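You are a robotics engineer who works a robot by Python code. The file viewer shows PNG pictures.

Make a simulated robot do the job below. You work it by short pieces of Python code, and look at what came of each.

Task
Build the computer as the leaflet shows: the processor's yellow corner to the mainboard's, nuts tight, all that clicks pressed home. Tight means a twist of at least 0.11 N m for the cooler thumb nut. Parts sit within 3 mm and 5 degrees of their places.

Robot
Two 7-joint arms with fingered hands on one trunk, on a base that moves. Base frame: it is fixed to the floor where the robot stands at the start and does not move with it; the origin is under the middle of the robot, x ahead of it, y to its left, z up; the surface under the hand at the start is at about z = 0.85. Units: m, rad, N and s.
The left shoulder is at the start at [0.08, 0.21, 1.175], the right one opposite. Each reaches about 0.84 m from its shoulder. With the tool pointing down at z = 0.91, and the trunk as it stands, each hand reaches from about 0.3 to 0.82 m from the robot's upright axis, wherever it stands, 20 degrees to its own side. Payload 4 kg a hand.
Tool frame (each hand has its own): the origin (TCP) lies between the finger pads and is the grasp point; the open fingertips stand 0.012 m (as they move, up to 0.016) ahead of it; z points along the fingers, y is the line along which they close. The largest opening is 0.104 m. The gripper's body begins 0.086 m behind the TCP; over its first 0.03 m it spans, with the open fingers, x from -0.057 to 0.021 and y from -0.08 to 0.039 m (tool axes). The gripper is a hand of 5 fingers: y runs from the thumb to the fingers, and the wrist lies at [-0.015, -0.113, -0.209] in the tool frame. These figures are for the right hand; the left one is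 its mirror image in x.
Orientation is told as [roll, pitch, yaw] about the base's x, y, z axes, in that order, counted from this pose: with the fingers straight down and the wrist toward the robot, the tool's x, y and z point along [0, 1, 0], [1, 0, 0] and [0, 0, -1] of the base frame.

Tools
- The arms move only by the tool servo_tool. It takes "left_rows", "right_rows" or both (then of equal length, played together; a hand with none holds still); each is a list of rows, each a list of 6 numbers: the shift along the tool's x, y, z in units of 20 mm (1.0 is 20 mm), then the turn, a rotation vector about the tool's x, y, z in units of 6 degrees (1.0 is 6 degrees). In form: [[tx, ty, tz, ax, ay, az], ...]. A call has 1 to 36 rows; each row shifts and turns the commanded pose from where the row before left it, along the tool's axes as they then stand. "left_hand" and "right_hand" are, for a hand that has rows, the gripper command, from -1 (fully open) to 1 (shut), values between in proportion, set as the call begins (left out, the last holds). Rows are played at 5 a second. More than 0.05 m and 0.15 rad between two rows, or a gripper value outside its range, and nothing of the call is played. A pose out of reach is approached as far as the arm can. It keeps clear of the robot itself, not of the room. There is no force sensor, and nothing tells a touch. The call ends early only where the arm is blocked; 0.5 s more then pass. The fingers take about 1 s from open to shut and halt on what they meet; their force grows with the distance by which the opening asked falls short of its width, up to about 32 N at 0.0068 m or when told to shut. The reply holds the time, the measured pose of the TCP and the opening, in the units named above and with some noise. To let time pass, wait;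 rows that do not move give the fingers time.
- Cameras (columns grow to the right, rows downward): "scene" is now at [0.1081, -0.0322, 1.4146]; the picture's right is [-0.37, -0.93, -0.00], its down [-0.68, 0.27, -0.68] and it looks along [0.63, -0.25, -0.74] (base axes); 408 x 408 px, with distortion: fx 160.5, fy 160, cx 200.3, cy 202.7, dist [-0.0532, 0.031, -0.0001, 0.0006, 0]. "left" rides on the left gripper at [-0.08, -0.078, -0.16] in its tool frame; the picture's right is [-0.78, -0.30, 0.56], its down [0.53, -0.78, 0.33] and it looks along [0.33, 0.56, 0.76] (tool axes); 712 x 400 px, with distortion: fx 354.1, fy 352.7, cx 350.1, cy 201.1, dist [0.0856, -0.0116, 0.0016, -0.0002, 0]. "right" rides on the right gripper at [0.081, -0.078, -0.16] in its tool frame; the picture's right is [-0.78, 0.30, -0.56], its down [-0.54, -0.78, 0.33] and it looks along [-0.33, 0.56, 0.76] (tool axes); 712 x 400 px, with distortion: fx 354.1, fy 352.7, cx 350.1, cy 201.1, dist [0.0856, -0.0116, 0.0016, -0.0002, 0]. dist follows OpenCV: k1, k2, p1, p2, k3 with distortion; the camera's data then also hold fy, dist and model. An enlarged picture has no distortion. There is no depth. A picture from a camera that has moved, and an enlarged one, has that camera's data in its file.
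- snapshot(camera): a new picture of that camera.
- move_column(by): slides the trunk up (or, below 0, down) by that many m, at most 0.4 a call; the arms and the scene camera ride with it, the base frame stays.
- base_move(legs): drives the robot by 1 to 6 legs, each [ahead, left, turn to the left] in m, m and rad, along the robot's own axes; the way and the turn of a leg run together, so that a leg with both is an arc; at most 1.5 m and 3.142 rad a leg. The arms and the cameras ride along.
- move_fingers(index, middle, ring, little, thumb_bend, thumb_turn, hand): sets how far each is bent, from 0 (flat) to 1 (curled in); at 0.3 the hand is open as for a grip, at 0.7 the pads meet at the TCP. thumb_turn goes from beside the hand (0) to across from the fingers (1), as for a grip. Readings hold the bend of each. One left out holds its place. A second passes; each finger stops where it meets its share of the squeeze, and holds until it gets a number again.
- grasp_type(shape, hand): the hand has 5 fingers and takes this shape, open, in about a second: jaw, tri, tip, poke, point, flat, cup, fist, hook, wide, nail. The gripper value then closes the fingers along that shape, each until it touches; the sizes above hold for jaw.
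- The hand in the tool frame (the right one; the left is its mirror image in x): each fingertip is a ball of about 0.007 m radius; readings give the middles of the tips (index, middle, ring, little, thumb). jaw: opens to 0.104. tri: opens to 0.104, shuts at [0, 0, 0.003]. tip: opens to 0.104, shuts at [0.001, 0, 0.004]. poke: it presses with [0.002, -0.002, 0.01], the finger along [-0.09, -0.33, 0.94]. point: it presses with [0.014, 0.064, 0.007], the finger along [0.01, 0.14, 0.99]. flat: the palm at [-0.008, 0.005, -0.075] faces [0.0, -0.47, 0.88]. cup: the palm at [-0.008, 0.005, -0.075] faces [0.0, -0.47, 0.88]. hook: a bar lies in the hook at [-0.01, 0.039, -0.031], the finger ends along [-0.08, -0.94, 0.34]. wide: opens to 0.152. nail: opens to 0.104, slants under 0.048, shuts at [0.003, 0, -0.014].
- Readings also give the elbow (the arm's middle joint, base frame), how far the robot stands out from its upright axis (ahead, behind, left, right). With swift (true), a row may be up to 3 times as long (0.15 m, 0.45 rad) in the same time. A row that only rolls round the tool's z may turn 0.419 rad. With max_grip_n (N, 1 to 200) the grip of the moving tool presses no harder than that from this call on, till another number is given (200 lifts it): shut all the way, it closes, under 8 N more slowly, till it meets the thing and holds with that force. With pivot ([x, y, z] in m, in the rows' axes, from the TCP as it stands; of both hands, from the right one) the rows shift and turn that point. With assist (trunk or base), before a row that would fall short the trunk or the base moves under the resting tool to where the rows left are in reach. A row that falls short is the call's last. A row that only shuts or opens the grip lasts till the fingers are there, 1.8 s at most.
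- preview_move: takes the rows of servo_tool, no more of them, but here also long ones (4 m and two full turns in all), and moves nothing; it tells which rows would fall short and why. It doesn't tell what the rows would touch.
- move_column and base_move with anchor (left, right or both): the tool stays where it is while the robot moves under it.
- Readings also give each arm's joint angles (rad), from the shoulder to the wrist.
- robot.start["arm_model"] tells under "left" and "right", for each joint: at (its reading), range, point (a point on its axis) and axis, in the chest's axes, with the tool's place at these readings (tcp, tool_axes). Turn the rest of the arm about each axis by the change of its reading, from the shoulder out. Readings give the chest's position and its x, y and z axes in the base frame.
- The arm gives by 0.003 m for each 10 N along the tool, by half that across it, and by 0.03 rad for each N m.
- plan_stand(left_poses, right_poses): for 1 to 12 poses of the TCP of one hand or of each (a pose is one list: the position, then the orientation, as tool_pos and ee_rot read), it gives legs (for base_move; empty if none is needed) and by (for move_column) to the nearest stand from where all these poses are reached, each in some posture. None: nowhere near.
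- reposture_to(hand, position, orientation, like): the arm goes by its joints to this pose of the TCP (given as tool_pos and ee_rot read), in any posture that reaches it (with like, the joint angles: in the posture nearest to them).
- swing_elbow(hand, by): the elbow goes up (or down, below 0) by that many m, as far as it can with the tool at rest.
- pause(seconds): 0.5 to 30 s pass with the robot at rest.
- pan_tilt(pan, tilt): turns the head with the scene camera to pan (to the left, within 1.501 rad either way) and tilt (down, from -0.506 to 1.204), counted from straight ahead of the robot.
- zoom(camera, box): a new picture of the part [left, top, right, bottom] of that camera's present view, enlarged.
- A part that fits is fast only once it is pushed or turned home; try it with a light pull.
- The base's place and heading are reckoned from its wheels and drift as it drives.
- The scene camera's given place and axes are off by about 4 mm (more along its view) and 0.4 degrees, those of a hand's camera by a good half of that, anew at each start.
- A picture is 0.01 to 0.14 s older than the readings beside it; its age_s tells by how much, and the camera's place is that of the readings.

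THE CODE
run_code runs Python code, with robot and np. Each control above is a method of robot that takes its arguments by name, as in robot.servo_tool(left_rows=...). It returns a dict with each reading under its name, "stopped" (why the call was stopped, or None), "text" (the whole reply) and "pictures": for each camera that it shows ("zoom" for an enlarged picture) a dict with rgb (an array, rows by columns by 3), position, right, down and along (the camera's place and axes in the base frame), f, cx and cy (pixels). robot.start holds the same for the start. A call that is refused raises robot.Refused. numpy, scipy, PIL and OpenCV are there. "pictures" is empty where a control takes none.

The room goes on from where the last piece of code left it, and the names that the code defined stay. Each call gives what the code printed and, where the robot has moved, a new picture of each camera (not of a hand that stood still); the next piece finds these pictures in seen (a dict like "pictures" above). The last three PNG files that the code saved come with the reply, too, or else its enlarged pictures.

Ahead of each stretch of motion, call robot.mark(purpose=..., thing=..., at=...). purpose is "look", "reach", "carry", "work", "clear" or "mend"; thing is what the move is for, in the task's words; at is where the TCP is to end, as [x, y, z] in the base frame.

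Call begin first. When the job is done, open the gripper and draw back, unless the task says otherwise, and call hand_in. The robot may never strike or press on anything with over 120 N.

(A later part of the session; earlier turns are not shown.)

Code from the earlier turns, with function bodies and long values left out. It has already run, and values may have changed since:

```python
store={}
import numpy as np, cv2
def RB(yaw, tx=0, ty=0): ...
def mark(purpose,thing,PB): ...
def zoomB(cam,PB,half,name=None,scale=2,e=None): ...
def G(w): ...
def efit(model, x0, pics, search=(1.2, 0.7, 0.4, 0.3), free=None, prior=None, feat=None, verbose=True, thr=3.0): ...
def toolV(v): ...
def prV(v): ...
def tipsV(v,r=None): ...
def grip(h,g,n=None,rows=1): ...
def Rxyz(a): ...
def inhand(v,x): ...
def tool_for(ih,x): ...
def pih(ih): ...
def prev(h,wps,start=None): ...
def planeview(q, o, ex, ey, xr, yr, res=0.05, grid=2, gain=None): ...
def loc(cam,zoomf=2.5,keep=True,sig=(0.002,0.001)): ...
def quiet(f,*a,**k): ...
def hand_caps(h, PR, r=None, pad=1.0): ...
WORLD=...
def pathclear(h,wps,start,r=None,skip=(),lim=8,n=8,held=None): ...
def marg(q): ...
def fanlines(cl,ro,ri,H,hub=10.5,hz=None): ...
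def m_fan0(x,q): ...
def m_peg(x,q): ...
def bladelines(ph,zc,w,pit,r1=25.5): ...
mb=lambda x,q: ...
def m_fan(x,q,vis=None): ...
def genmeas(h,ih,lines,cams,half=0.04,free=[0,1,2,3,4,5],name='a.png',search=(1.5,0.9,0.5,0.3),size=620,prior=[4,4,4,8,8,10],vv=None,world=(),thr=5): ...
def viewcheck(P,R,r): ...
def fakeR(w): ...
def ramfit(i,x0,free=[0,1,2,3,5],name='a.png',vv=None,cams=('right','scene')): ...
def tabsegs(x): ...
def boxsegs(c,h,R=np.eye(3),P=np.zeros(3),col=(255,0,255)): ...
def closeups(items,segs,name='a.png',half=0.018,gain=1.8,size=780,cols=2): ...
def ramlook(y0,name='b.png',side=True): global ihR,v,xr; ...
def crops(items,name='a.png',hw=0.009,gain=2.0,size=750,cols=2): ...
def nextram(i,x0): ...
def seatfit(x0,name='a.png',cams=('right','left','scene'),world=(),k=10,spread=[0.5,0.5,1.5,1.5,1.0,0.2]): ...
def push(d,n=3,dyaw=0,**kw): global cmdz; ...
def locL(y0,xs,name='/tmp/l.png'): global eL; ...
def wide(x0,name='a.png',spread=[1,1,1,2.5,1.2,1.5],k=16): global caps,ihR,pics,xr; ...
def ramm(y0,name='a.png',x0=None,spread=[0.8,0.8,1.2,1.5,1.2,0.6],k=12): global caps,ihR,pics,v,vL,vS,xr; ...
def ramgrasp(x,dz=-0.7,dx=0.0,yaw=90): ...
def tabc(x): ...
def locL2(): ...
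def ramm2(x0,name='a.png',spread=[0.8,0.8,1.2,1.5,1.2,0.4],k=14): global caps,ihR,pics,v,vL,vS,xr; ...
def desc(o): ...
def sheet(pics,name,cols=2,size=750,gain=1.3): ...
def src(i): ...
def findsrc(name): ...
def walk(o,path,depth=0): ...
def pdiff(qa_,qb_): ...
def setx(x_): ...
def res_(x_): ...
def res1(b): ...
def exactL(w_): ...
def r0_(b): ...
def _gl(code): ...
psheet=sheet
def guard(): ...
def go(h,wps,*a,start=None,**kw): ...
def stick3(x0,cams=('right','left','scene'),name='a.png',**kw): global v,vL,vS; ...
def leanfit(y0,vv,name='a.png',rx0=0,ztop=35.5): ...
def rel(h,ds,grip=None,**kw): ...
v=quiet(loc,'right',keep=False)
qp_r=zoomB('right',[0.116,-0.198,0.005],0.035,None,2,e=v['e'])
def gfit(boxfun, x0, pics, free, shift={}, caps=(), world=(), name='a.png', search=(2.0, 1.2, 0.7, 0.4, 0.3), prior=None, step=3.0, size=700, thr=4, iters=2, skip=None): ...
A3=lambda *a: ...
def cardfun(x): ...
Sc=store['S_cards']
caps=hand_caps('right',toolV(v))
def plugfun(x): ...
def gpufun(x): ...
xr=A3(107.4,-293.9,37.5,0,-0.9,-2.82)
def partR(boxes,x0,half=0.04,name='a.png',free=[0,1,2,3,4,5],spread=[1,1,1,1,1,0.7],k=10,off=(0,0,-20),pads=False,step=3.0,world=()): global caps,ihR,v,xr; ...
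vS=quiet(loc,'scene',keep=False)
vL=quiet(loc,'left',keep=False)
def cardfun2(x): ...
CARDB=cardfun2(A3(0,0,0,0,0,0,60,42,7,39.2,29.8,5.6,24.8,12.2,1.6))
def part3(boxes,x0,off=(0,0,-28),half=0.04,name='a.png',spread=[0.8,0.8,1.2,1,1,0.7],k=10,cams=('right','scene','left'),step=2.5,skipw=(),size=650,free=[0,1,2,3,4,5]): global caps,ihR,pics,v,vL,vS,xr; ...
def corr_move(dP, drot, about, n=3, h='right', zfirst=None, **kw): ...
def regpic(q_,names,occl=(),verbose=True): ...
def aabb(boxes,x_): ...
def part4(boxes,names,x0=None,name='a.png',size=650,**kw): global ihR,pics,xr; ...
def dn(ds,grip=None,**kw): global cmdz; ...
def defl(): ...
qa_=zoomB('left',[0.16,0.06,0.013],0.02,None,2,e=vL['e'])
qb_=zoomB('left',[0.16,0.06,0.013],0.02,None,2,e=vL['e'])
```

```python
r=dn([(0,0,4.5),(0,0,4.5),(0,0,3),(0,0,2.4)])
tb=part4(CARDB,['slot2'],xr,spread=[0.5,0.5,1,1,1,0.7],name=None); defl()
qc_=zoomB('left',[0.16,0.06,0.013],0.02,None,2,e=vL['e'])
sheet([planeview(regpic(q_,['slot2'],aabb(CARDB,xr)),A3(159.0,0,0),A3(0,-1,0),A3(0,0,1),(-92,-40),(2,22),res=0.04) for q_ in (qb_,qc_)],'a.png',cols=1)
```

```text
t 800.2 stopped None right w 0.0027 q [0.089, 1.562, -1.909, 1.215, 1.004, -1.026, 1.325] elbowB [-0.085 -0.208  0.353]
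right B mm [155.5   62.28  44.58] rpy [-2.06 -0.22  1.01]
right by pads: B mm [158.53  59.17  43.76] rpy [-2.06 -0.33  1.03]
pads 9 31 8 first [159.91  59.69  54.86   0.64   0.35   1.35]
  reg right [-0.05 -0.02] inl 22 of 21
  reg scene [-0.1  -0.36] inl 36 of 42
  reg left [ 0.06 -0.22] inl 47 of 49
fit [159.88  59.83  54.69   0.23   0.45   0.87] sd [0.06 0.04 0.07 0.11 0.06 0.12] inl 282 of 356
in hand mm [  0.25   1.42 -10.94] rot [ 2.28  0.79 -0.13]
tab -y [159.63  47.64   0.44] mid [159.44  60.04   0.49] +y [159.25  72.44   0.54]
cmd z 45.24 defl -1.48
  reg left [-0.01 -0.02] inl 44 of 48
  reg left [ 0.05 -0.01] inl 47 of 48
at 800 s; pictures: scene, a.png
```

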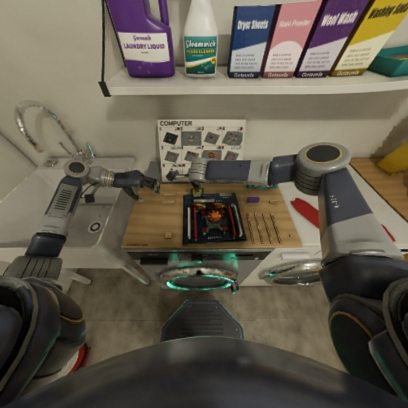

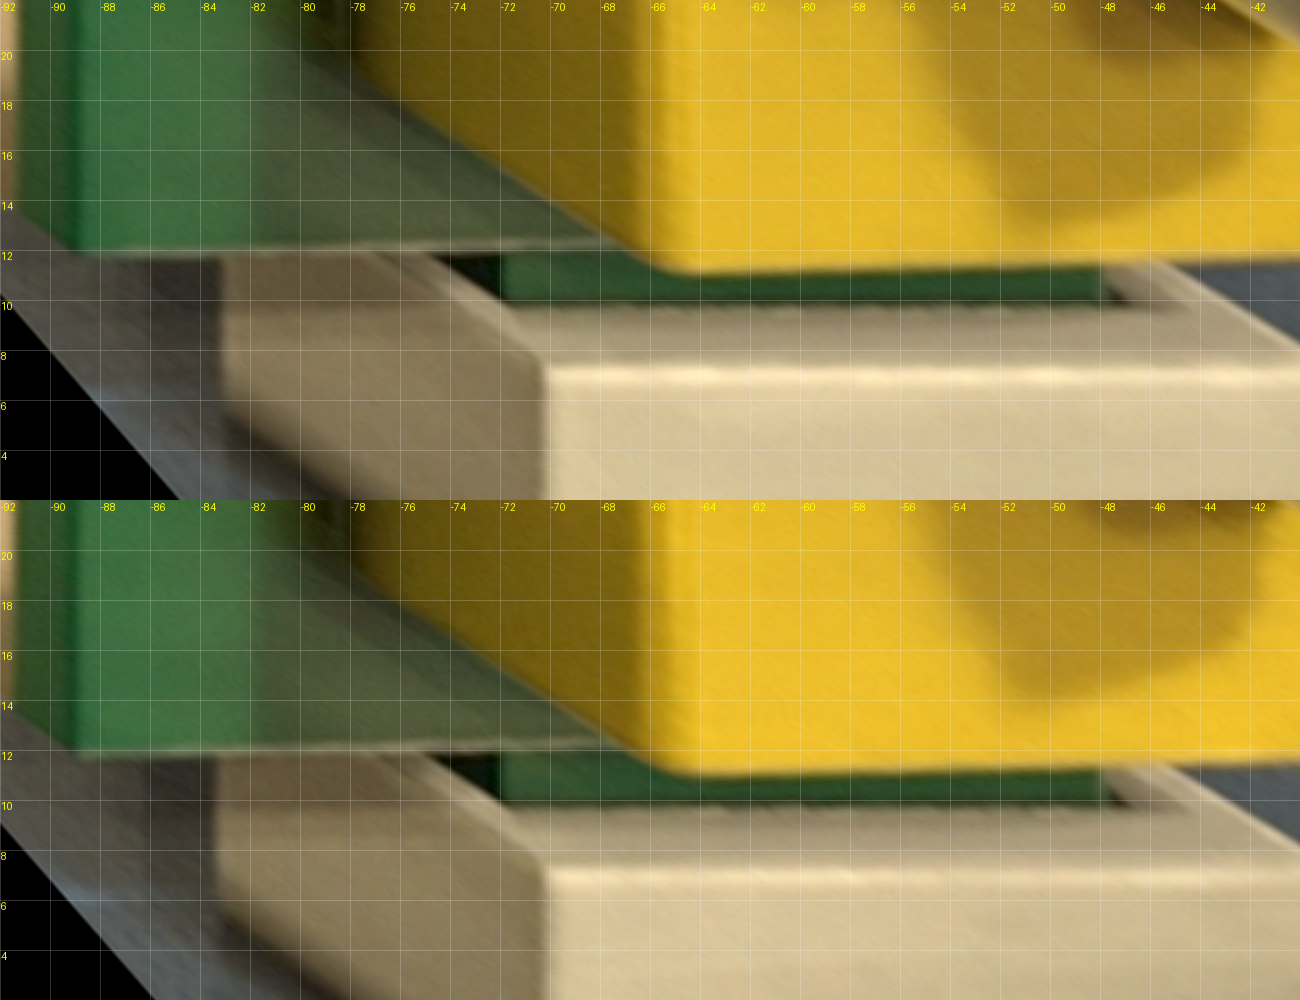

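```python
mark('clear','yellow card',toolV(v)[0]+[0,0,0.05])
r=dn([(0,0,-2.2)]); r=grip('right',G(0.036)); 
tb=part4(CARDB,['slot2'],xr,spread=[0.5,0.5,1,1,1,0.7],name='b.png'); XC=xr.copy()
print('tips in part frame',np.round((tipsV(v)[[0,1,4]]-xr[:3])@Rxyz(xr[3:6]),1).tolist())
xplug=gfit(plugfun,[116.0,-198,20,0,0,-2.8,14,50,26,3.5,-6.3,-2],[Sc,store['S_mid'],qp_r],[0,1,2,5,6,7,8,9,10,11],shift={2:9},prior=[1]*3+[2]*3+[2]*3+[1,1,1],name='a.png',search=(1.5,1.0,0.7,0.4,0.3))
```

```text
t 800.6 stopped None right w 0.0027 q [0.087, 1.562, -1.909, 1.215, 0.998, -1.028, 1.328] elbowB [-0.085 -0.208  0.353]
right B mm [155.39  62.39  44.46] rpy [-2.07 -0.34  0.96]
t 802.1 stopped None right w 0.0369 q [0.086, 1.559, -1.909, 1.213, 1.0, -1.026, 1.328] elbowB [-0.084 -0.206  0.35 ]
right B mm [154.24  63.5   43.54] rpy [-2.06 -0.19  1.  ]
   tips [0.0083, 0.0246, 0.004] [-0.0093, 0.0243, 0.004] [0.0003, -0.0261, 0.0032]
right by pads: B mm [157.35  60.09  42.9 ] rpy [-2.01 -0.19  1.01]
pads 10 33 6 first [159.56  60.03  55.41  -0.27   0.53   0.15]
  reg right [-0.06 -0.04] inl 24 of 24
  reg scene [-0.12 -0.4 ] inl 26 of 24
  reg left [ 0.   -0.15] inl 48 of 49
fit [159.58  59.9   55.14  -0.18   0.55   0.05] sd [0.04 0.04 0.06 0.09 0.06 0.05] inl 289 of 390
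in hand mm [ -0.66   2.26 -12.21] rot [ 1.84  0.78 -0.93]
tab -y [159.06  47.33   0.98] mid [159.05  59.73   0.94] +y [159.04  72.13   0.9 ]
tips in part frame [[22.4, 8.8, -16.2], [22.4, -8.8, -15.6], [-28.2, -0.0, -15.8]]
fit [ 116.06 -197.89   20.28    0.      0.     -2.73   13.9    51.32   26.46    5.76   -4.64   -8.98] sd [0.48 0.29 0.59 0.06 0.04 0.1  0.09 0.4  0.31 0.48] n 250 inl 233
at 802 s; pictures: scene, right, b.png, a.png
```

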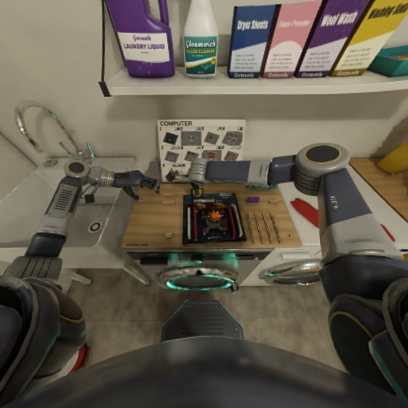

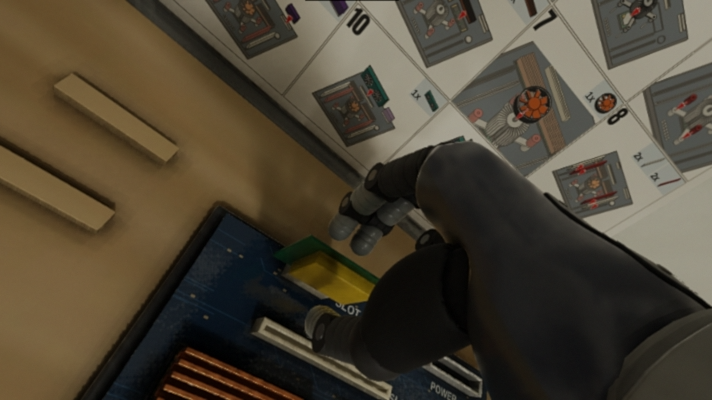

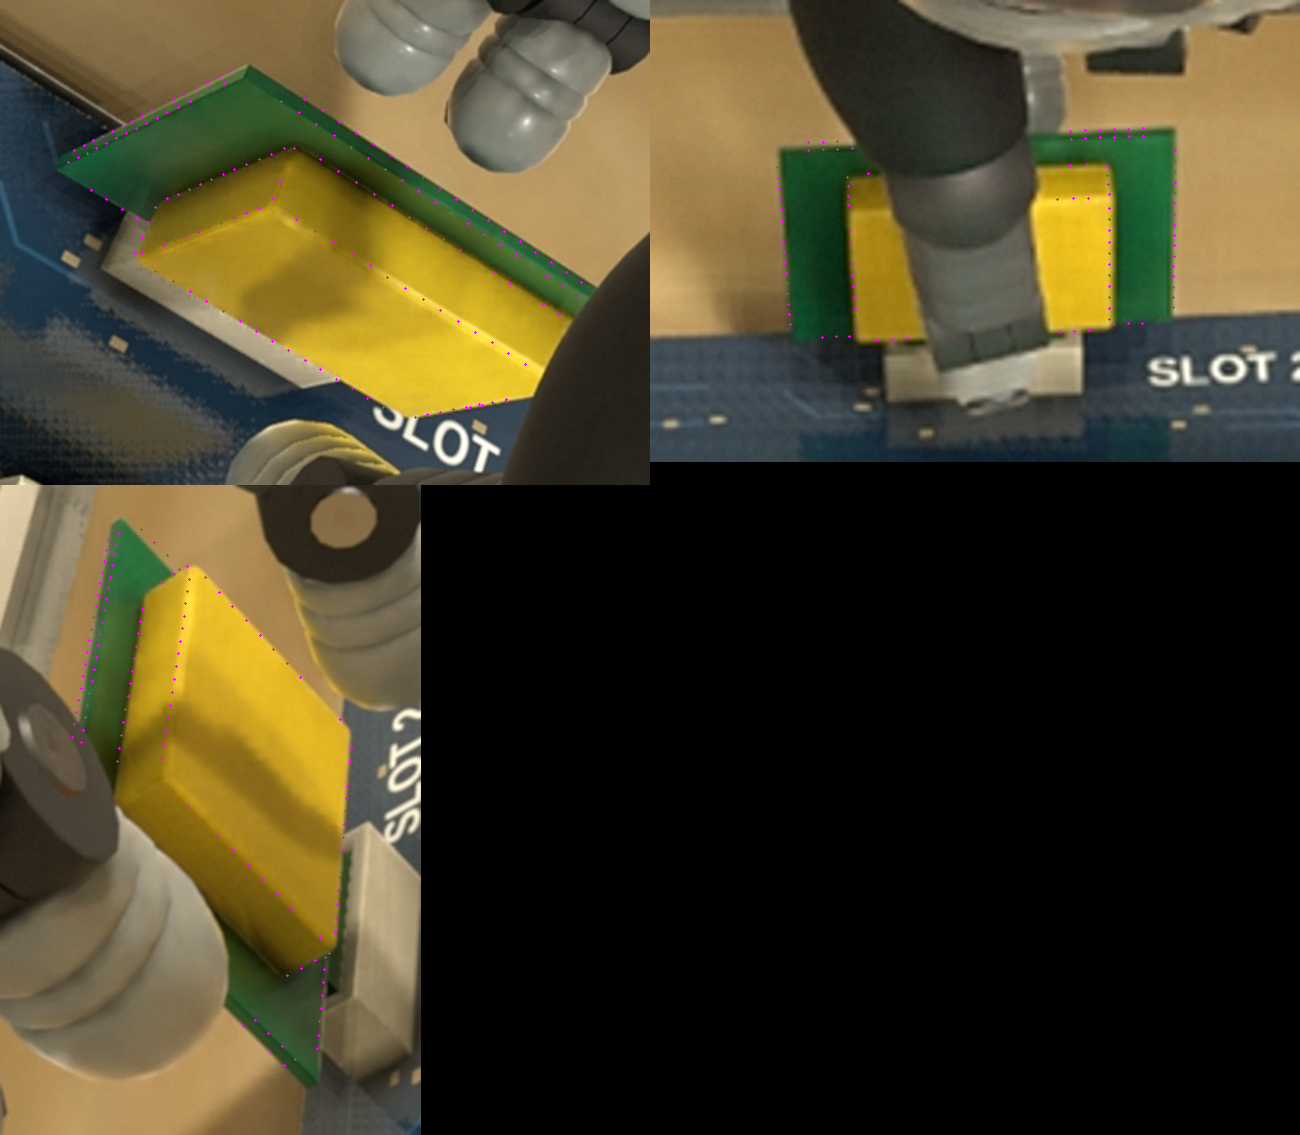

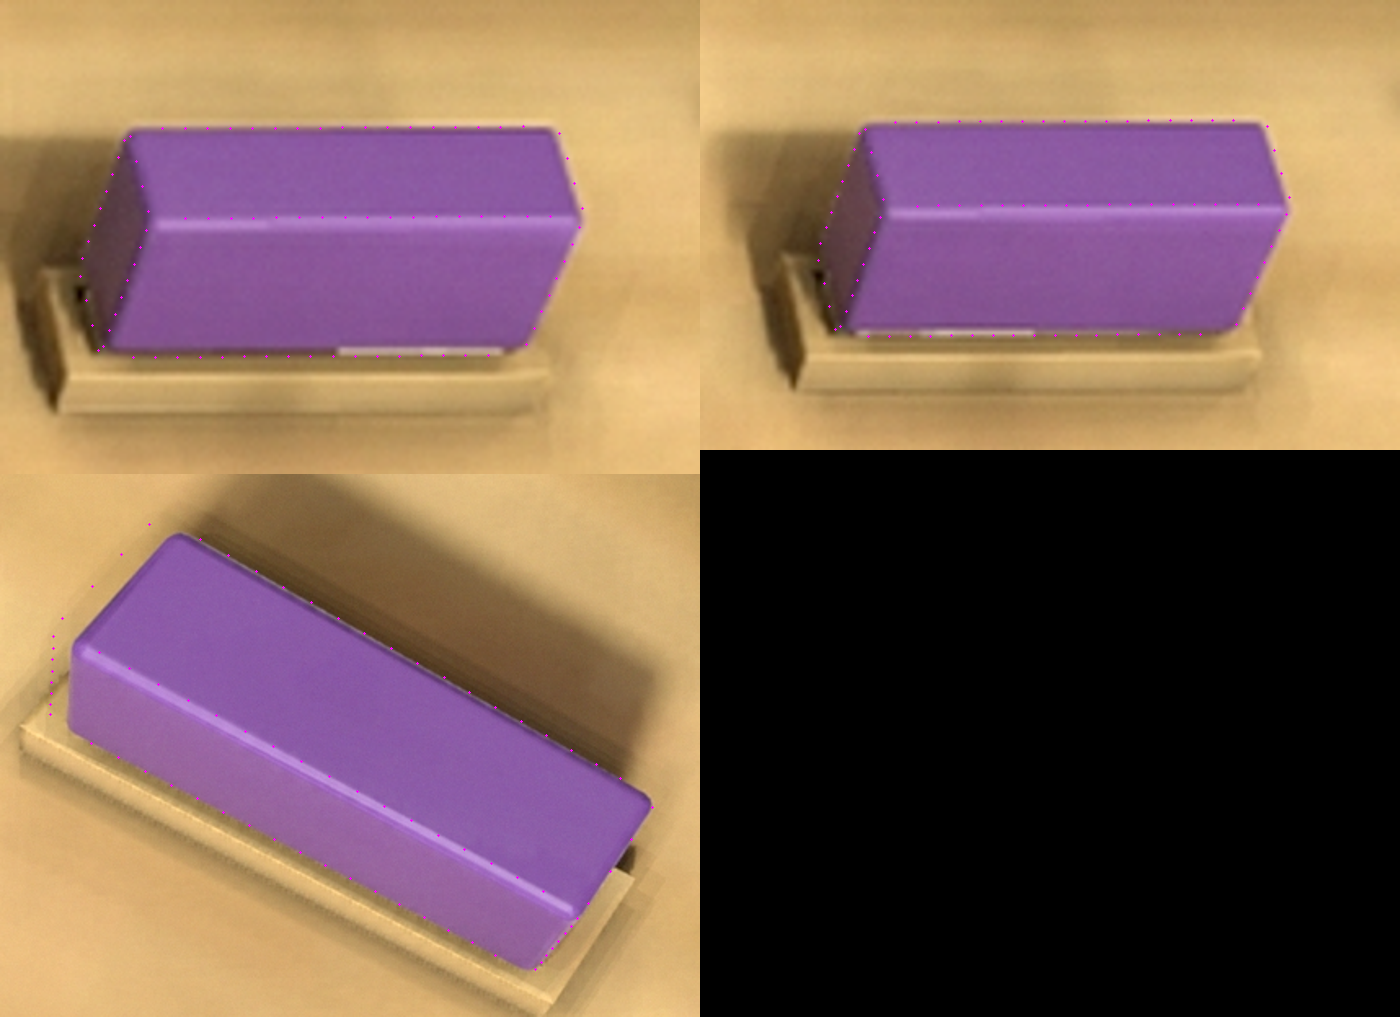

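```python
WORLD['cardS']=(A3(156.3,59.8,33.5),A3(4.4,30,21.5),0.0)
PLUGB=[(A3(0,0,-13),A3(7,25.3,13))]
Rg=RB(-2.75); Pg=A3(116.06,-197.9+0.8,20.3-7)*1e-3
P_,R_=toolV(v)
wps=[(P_+[0,0,0.042],R_),(A3(0.135,-0.08,0.082),RB(-1)),(Pg+[0,0,0.045],Rg),(Pg,Rg)]
pathclear('right',wps,(P_,R_),lim=14); print(prev('right',wps,(P_,R_)))
```

```text
(12.1, 'cardS:th_tip', [157.0, 60.0, 43.0])
    (9.3, 'plug:mid_tip', [116.0, -197.0, 20.0])
    (12.5, 'gpu:mid_prox', [116.0, -197.0, 20.0])
    (13.4, 'plugholder:mid_tip', [116.0, -197.0, 13.0])
every row is in reach
at 802 s; pictures: scene
```

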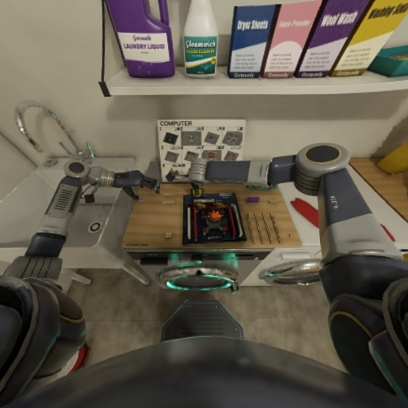

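```python
mark('reach','purple plug',Pg)
r=go('right',wps,start=(P_,R_),blend=0.018)
v=quiet(loc,'right',keep=False); print(v['n'])
x0_=A3(116.06,-197.9,20.3,0,0,-2.75)
if v['n']<5: x0_[:3]-=A3(3.2,-4.5,-1)
q_=partR(PLUGB,x0_,free=[0,1,2,5],spread=[1.5,1.5,1.5,0,0,0.3],k=16,off=(0,0,-12),pads=v['n']>=5)
```

```text
t 805.2 stopped None right w 0.0369 q [0.831, 1.574, -2.026, 1.555, 0.922, -0.707, 1.136] elbowB [-0.202 -0.391  0.357]
right B mm [ 114.   -195.59   14.79] rpy [-0.1  -0.09 -2.52]
9
right by pads: B mm [ 116.35 -198.69   14.46] rpy [-0.19 -0.1  -2.59]
fit [ 114.46 -196.19   23.4     0.      0.     -2.86] sd [0.15 0.12 0.34 0.11] inl 59 of 68
in hand mm [ 2.38 -1.98 -8.94] rot [ 0.19  0.1  -0.27]
tips in part frame [[26.6, 6.0, -12.9], [26.4, -11.6, -12.9], [-24.1, -2.2, -12.2]]
at 805 s; pictures: scene, right, a.png
```

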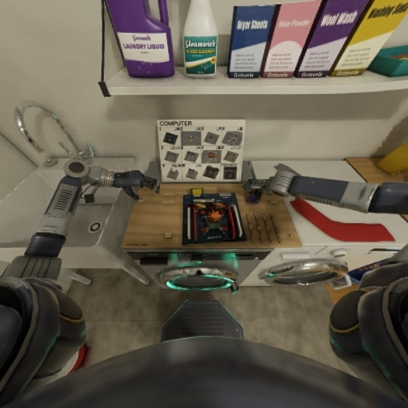

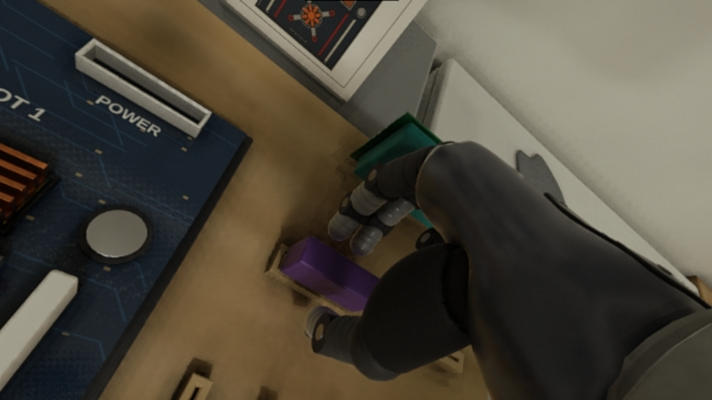

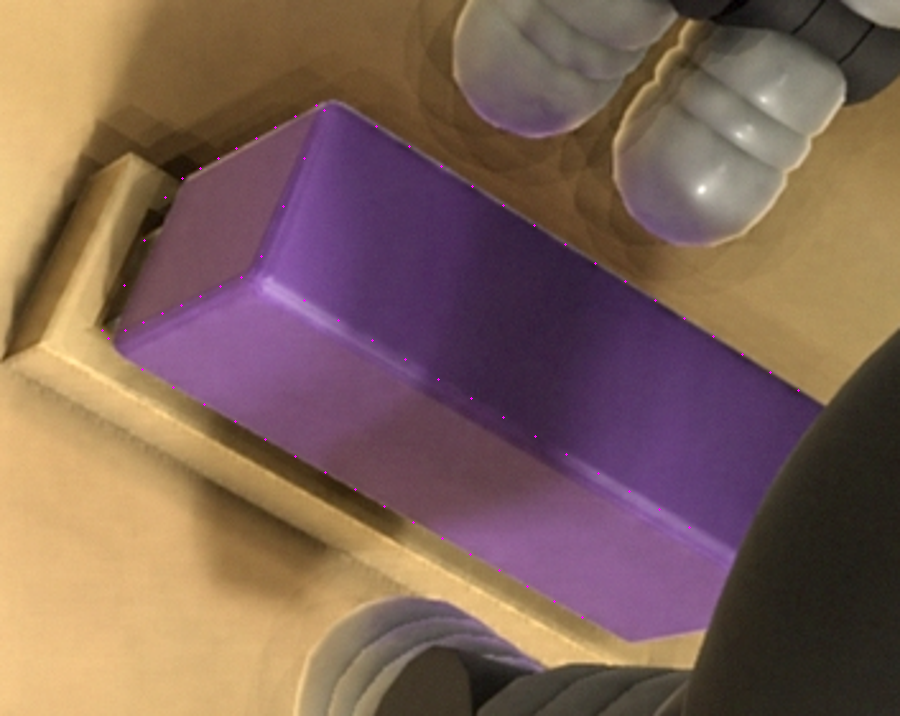

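```python
vS=quiet(loc,'scene',keep=False); vL=quiet(loc,'left',keep=False); print(vS['n'],vL['n'])
ql_=zoomB('left',[0.116,-0.198,0.008],0.03,None,2,e=vL['e'])
xplug=gfit(plugfun,[116.0,-197.9,20.3,0,0,-2.8,14.2,51.3,26.3,0,0,0],[Sc,store['S_mid'],q_,ql_],[0,1,2,5,6,7,8,9,11],shift={3:9},caps=caps,prior=[1]*3+[2]*3+[2]*3+[1,1,1],name='b.png',search=(1.0,0.7,0.4,0.3),size=500)
r=grip('right',1,14)
mark('carry','purple plug',toolV(v)[0]+[0,0,0.04])
r=rel('right',[(0,0,4),(0,0,8),(0,0,12),(0,0,16)])
v=quiet(loc,'right',keep=False); prV(v); vS=quiet(loc,'scene',keep=False); vL=quiet(loc,'left',keep=False); print(v['n'],vS['n'],vL['n'])
Pp=toolV(v)[0]+[0,0,-0.012]
pics=[zoomB(c_,Pp,0.035,None,2,e=w_['e']) for c_,w_ in (('right',v),('scene',vS),('left',vL))]+[zoomB('scene',[0.116,-0.198,-0.01],0.035,None,2,e=vS['e'])]
store['plug_air']=pics; psheet(pics,'a.png')
```

```text
31 8
fit [ 115.27 -199.99   21.14    0.      0.     -2.39   14.35   56.42   25.88   -0.82    0.      1.56] sd [0.09 0.18 0.16 0.08 0.04 0.34 0.08 0.08 0.16] n 235 inl 204
t 806.7 stopped None right w 0.0116 q [0.831, 1.574, -2.025, 1.555, 0.922, -0.709, 1.134] elbowB [-0.202 -0.391  0.357]
right B mm [ 114.6  -195.49   15.26] rpy [-0.12 -0.12 -2.51]
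   tips [0.009, 0.0131, 0.0034] [-0.0082, 0.0125, 0.0053] [-0.0001, -0.0163, 0.0032]
t 808.0 stopped None right w 0.0096 q [0.853, 1.658, -1.962, 1.6, 1.037, -0.754, 1.072] elbowB [-0.211 -0.392  0.381]
right B mm [ 114.41 -196.     54.09] rpy [-0.17 -0.23 -2.6 ]
right by pads: B mm [ 116.36 -199.17   54.14] rpy [-0.27 -0.24 -2.61]
9 30 8
at 808 s; pictures: scene, right, b.png, a.png
```

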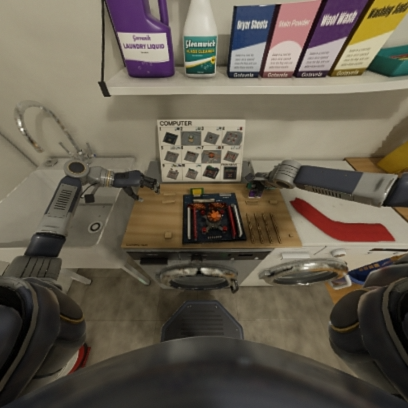

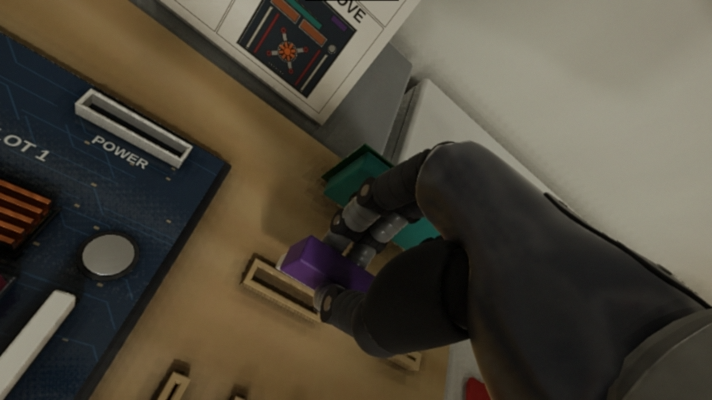

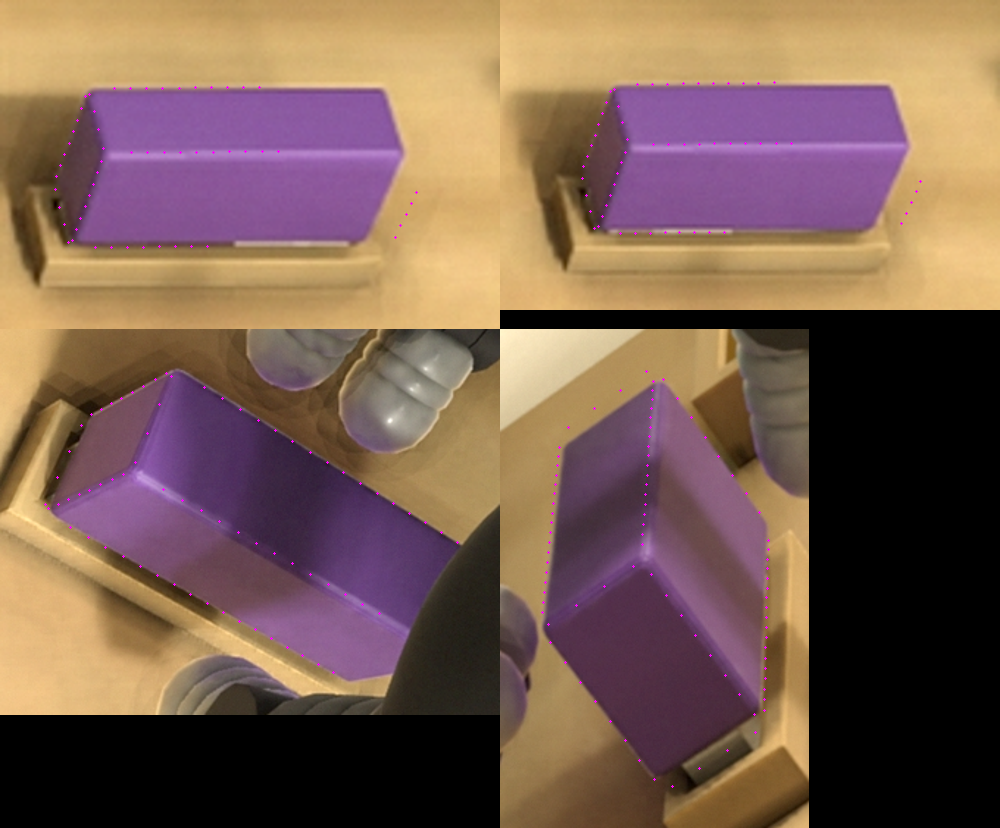

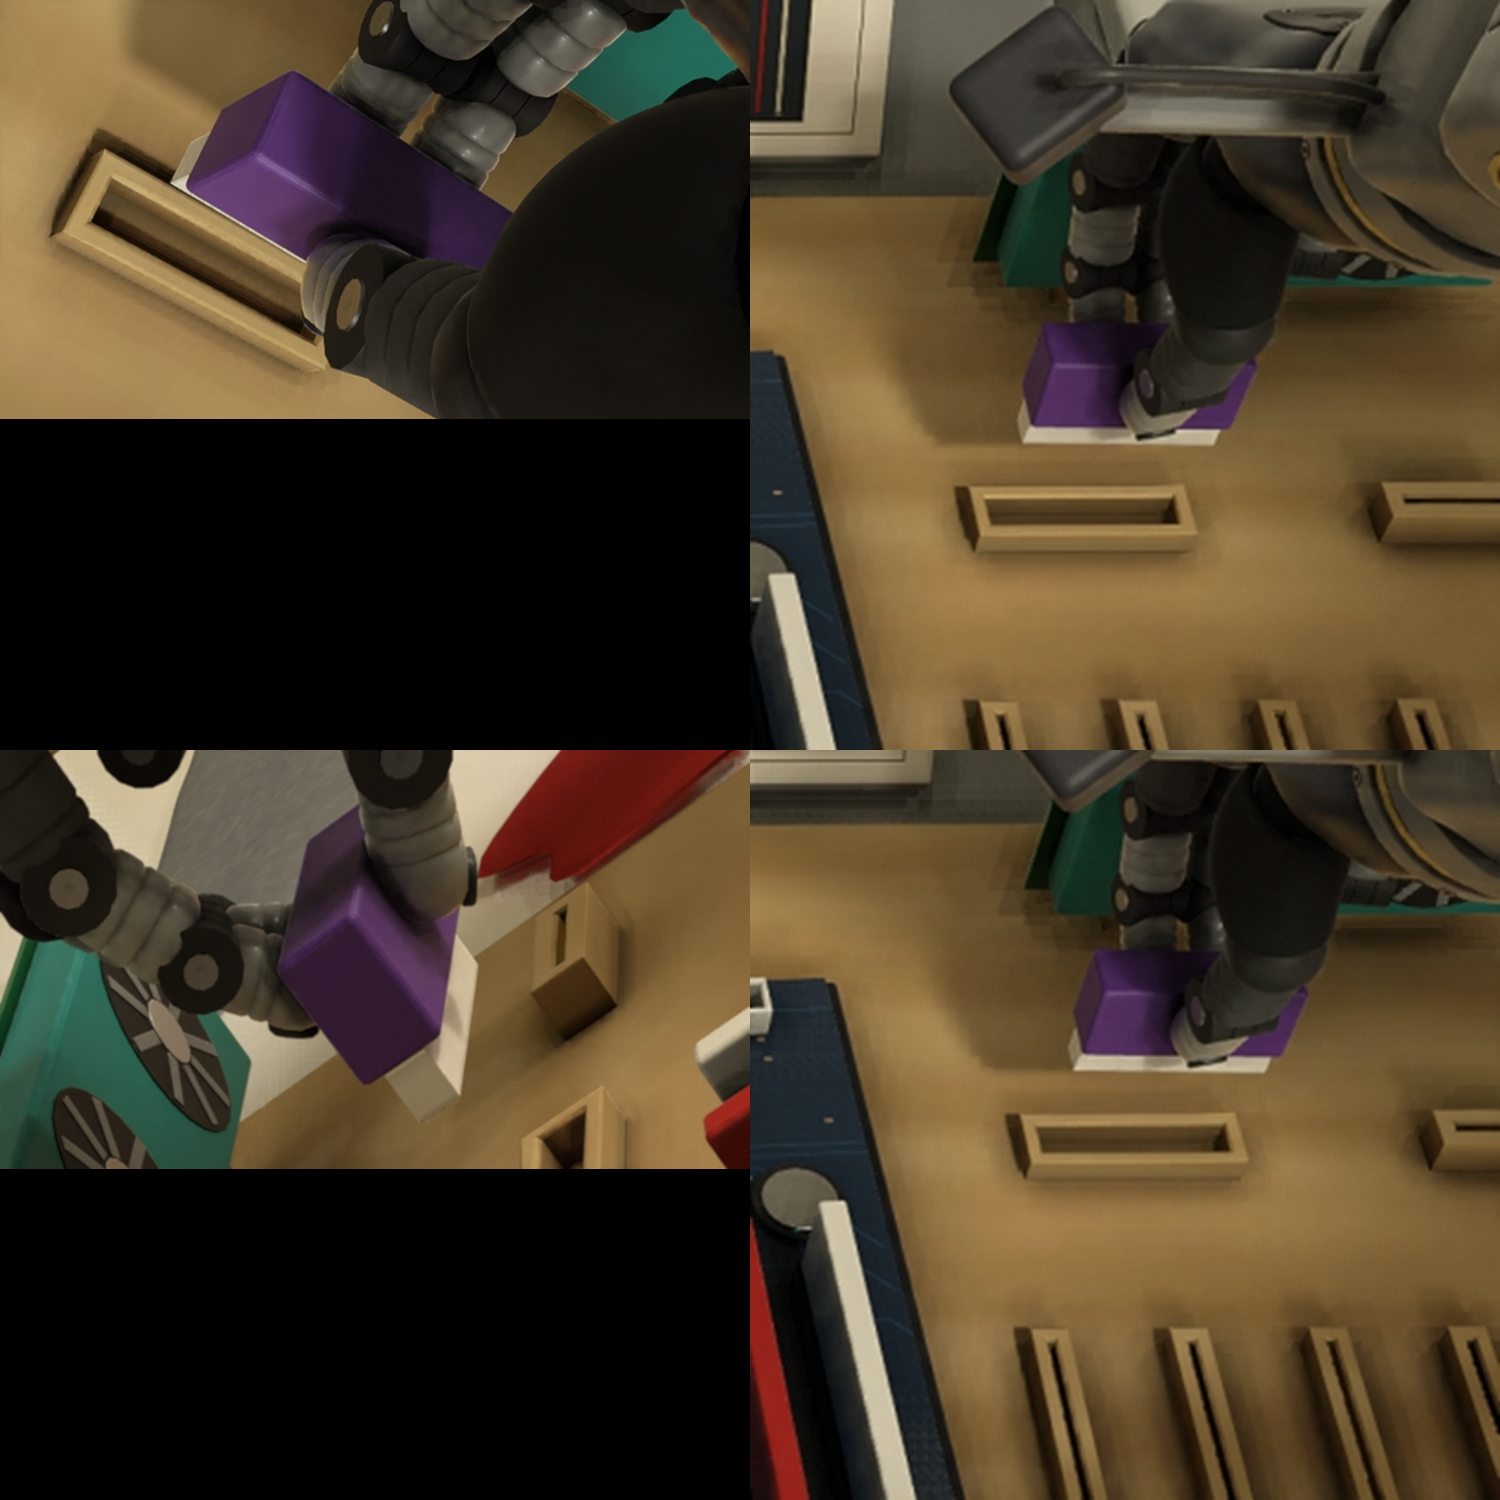

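```python
def plugfun2(x): return [(A3(0,0,-x[8]/2),A3(x[6]/2,x[7]/2,x[8]/2)),(A3(0,0,-x[8]-x[11]/2),A3(x[9]/2,x[10]/2,x[11]/2))]
caps=hand_caps('right',toolV(v),pad=0.5)
best_=None
for dz_,th_,dl_ in ((0,11,0),(1,10,1.5),(-1,12,1.5),(0,11,1.5),(0.8,11.5,0.7)):
    x_=quiet(gfit,plugfun2,np.r_[115.7,-198.2,60.5+dz_,0,0,-2.8,14.2,51.3,26,8.6,50,th_,0,0,dl_],pics[:3],list(range(13))+[14],shift={2:12},caps=caps,prior=[2]*3+[2]*3+[1,1,1,2,2,2]+[1,1,1],name=None,step=2.5)
    print(efit.inl,np.round(x_,2))
    if best_ is None or efit.inl>best_[0]: best_=(efit.inl,x_)
xplug2=gfit(plugfun2,best_[1],pics[:3],list(range(13))+[14],shift={2:12},caps=caps,prior=[2]*3+[2]*3+[1,1,1,2,2,2]+[1,1,1],search=(0.7,0.5,0.3),step=2.5)
```

```text
294 [ 116.01 -198.16   59.29   -0.34    0.29   -4.38   15.08   50.9    24.18    8.01   50.     10.46    0.2     0.      0.4 ]
290 [ 116.   -198.16   59.31   -0.34    0.27   -4.37   15.07   50.92   24.19    8.     50.01   10.47    0.19    0.      0.41]
292 [ 116.02 -198.17   59.28   -0.33    0.29   -4.36   15.08   50.92   24.19    8.01   50.     10.46    0.2     0.      0.39]
295 [ 116.   -198.16   59.3    -0.34    0.26   -4.36   15.07   50.92   24.2     8.     50.     10.47    0.2     0.      0.4 ]
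293 [ 116.01 -198.16   59.3    -0.36    0.26   -4.36   15.07   50.91   24.2     7.98   50.02   10.49    0.2     0.      0.4 ]
fit [ 116.01 -198.17   59.28   -0.32    0.28   -4.36   15.07   50.91   24.18    8.02   49.98   10.45    0.2     0.      0.38] sd [0.08 0.07 0.14 0.08 0.09 0.07 0.05 0.1  0.06 0.07 0.1  0.06 0.06 0.12] n 315 inl 295
at 808 s; pictures: a.png
```

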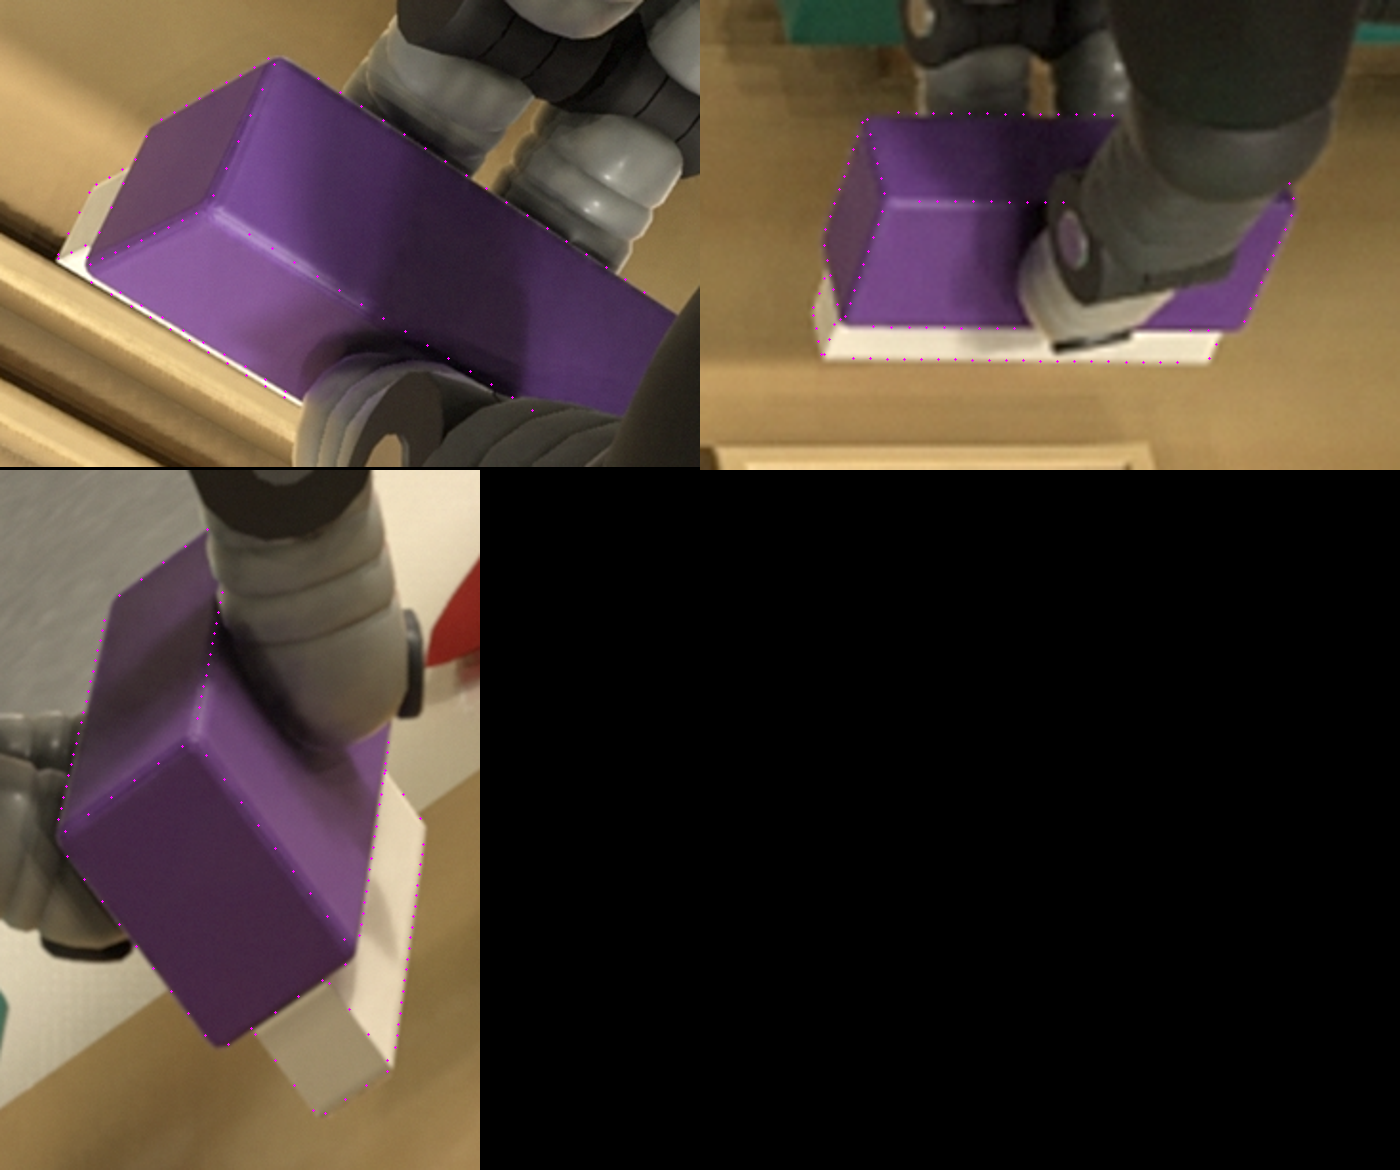

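```python
PLUGB=plugfun2(xplug2); PH=xplug2[8]+xplug2[11]; xr=xplug2[:6].copy(); ihR=inhand(v,xr); pih(ihR)
WORLD.pop('plug',None)
Pt_,Rt_=tool_for(ihR,A3(157.8,-75.1,14.5+PH,0,0,0)); print(Pt_*1e3)
wps=[(A3(0.135,-0.13,0.060),RB(0)),(Pt_+[0,-0.001,0.013],Rt_),(Pt_,Rt_)]
pathclear('right',wps,toolV(v),lim=22,held=(ihR,PLUGB)); print(prev('right',wps,toolV(v)))
```

```text
in hand mm [ 0.96 -0.38 -5.15] rot [-0.06  0.53 -1.75]
[158.2528 -76.045   43.9854]
    (np.float64(4.5), 'held:power', [158.0, -76.0, 44.0])
    (np.float64(14.5), 'held:board', [158.0, -76.0, 44.0])
every row is in reach
at 808 s; pictures: scene
```

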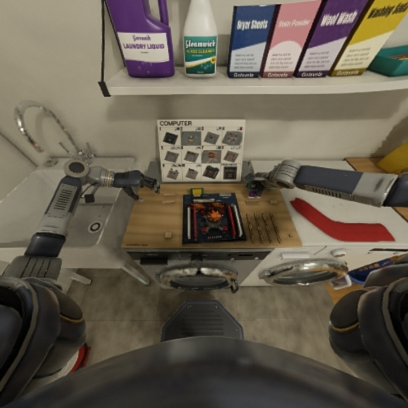

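```python
mark('carry','purple plug',Pt_)
r=go('right',wps,start=toolV(v),blend=0.012,v=0.024)
tb=part4(PLUGB,['power'],off=(0,0,-22),half=0.036,spread=[1,1,1.5,1,1,0.7],k=12)
crops([('scene',vS,A3(158,-75,14)),('left',vL,A3(158,-65,14))],'b.png',0.032,1.3)
```

```text
t 810.1 stopped None right w 0.0096 q [0.494, 1.593, -1.934, 1.414, 1.012, -0.841, 1.169] elbowB [-0.131 -0.318  0.357]
right B mm [157.34 -74.03  44.72] rpy [ 0.17 -0.48  1.52]
right by pads: B mm [158.2  -76.34  44.54] rpy [ 0.22 -0.59  1.5 ]
pads 14 33 8 first [157.6  -75.23  49.97  -0.07  -0.14  -0.27]
  reg right [0.02 0.02] inl 41 of 51
  reg scene [-0.06 -0.31] inl 75 of 75
  reg left [-0.03 -0.08] inl 65 of 78
fit [157.53 -75.26  49.85  -0.07  -0.29  -0.32] sd [0.05 0.04 0.04 0.08 0.07 0.08] inl 259 of 308
in hand mm [ 1.11 -0.59 -5.31] rot [-0.3   0.29 -1.83]
tab -y [ 157.56 -100.29   15.24] mid [157.7  -75.3   15.21] +y [157.84 -50.31  15.18]
at 810 s; pictures: scene, right, a.png, b.png
```

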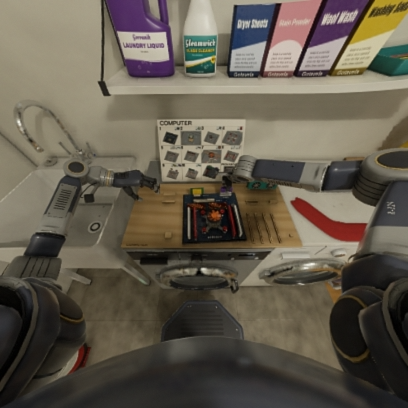

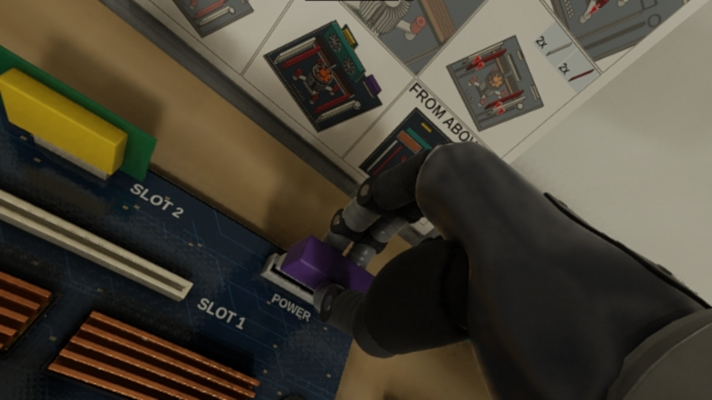

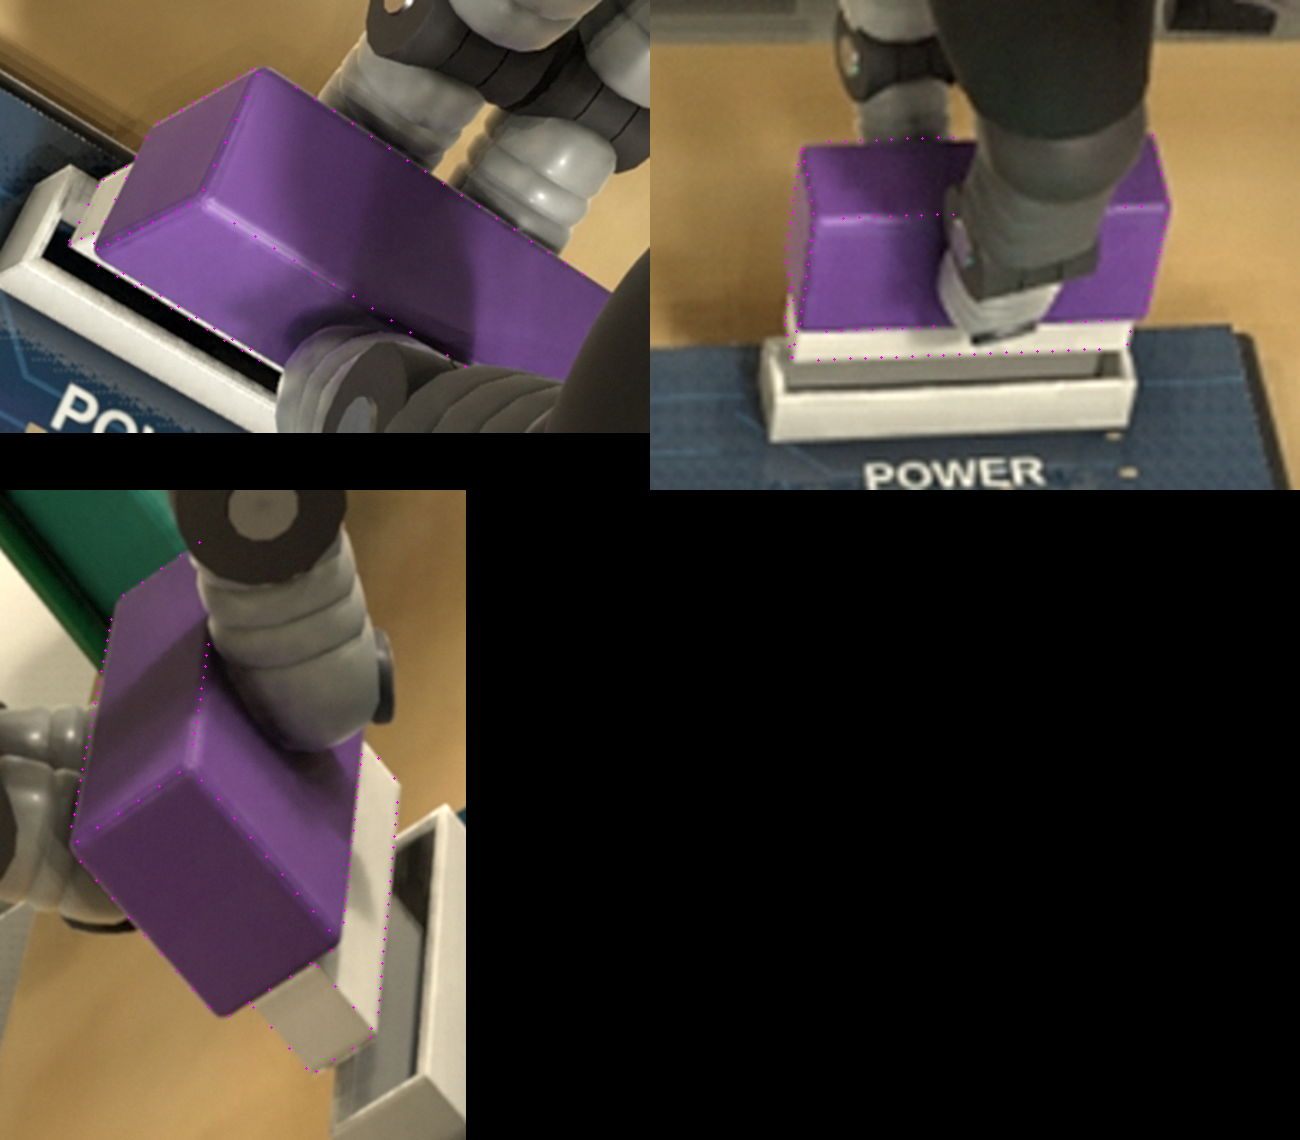

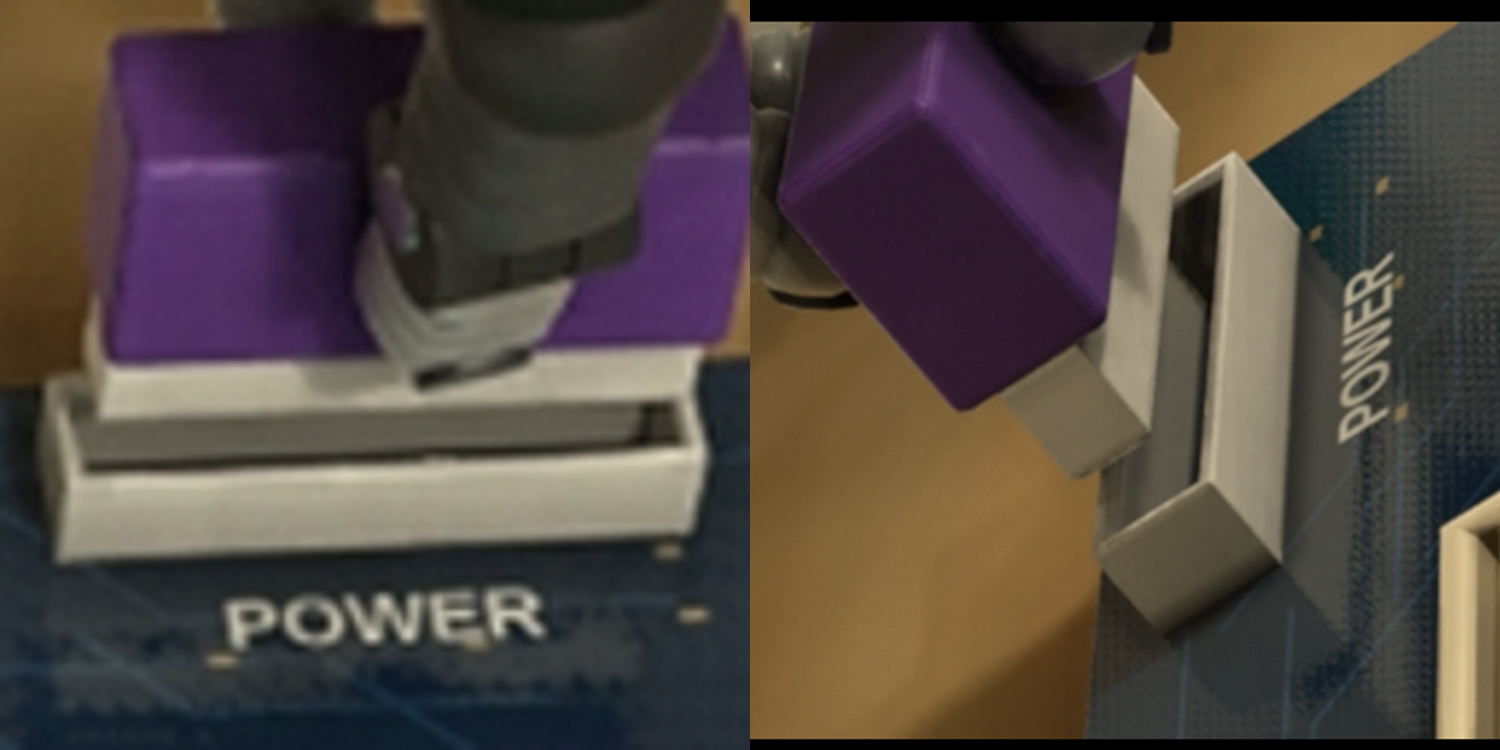

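```python
cmdz=toolV(v)[0][2]*1e3
mark('work','purple plug',toolV(v)[0]+[0,0,-0.015])
r=dn([(0.1,0.3,-3),(0,0,-2.2),(0,0,-1.8),(0,0,-2)])
tb=part4(PLUGB,['power'],off=(0,0,-22),half=0.036); defl()
crops([('scene',vS,A3(158,-75,14)),('left',vL,A3(158,-65,14))],'b.png',0.032,1.3)
```

```text
t 811.1 stopped None right w 0.0097 q [0.485, 1.574, -1.939, 1.403, 0.993, -0.836, 1.178] elbowB [-0.132 -0.315  0.354]
right B mm [156.65 -71.95  36.98] rpy [ 0.26 -0.69  1.5 ]
right by pads: B mm [158.55 -74.92  37.32] rpy [ 0.22 -0.73  1.51]
pads 14 32 6 first [158.08 -73.74  42.88  -1.87   0.4   -0.11]
  reg right [-0.02 -0.02] inl 41 of 47
  reg scene [-0.06 -0.19] inl 73 of 74
  reg left [ 0.02 -0.18] inl 64 of 72
fit [158.24 -73.88  42.52  -1.69   0.51   0.05] sd [0.05 0.04 0.06 0.11 0.09 0.1 ] inl 199 of 235
in hand mm [ 1.07 -0.22 -5.2 ] rot [-1.92  1.23 -1.47]
tab -y [157.96 -99.88   8.64] mid [157.93 -74.9    7.91] +y [157.91 -49.92   7.17]
cmd z 35.54 defl 1.78
at 811 s; pictures: scene, right, a.png, b.png
```

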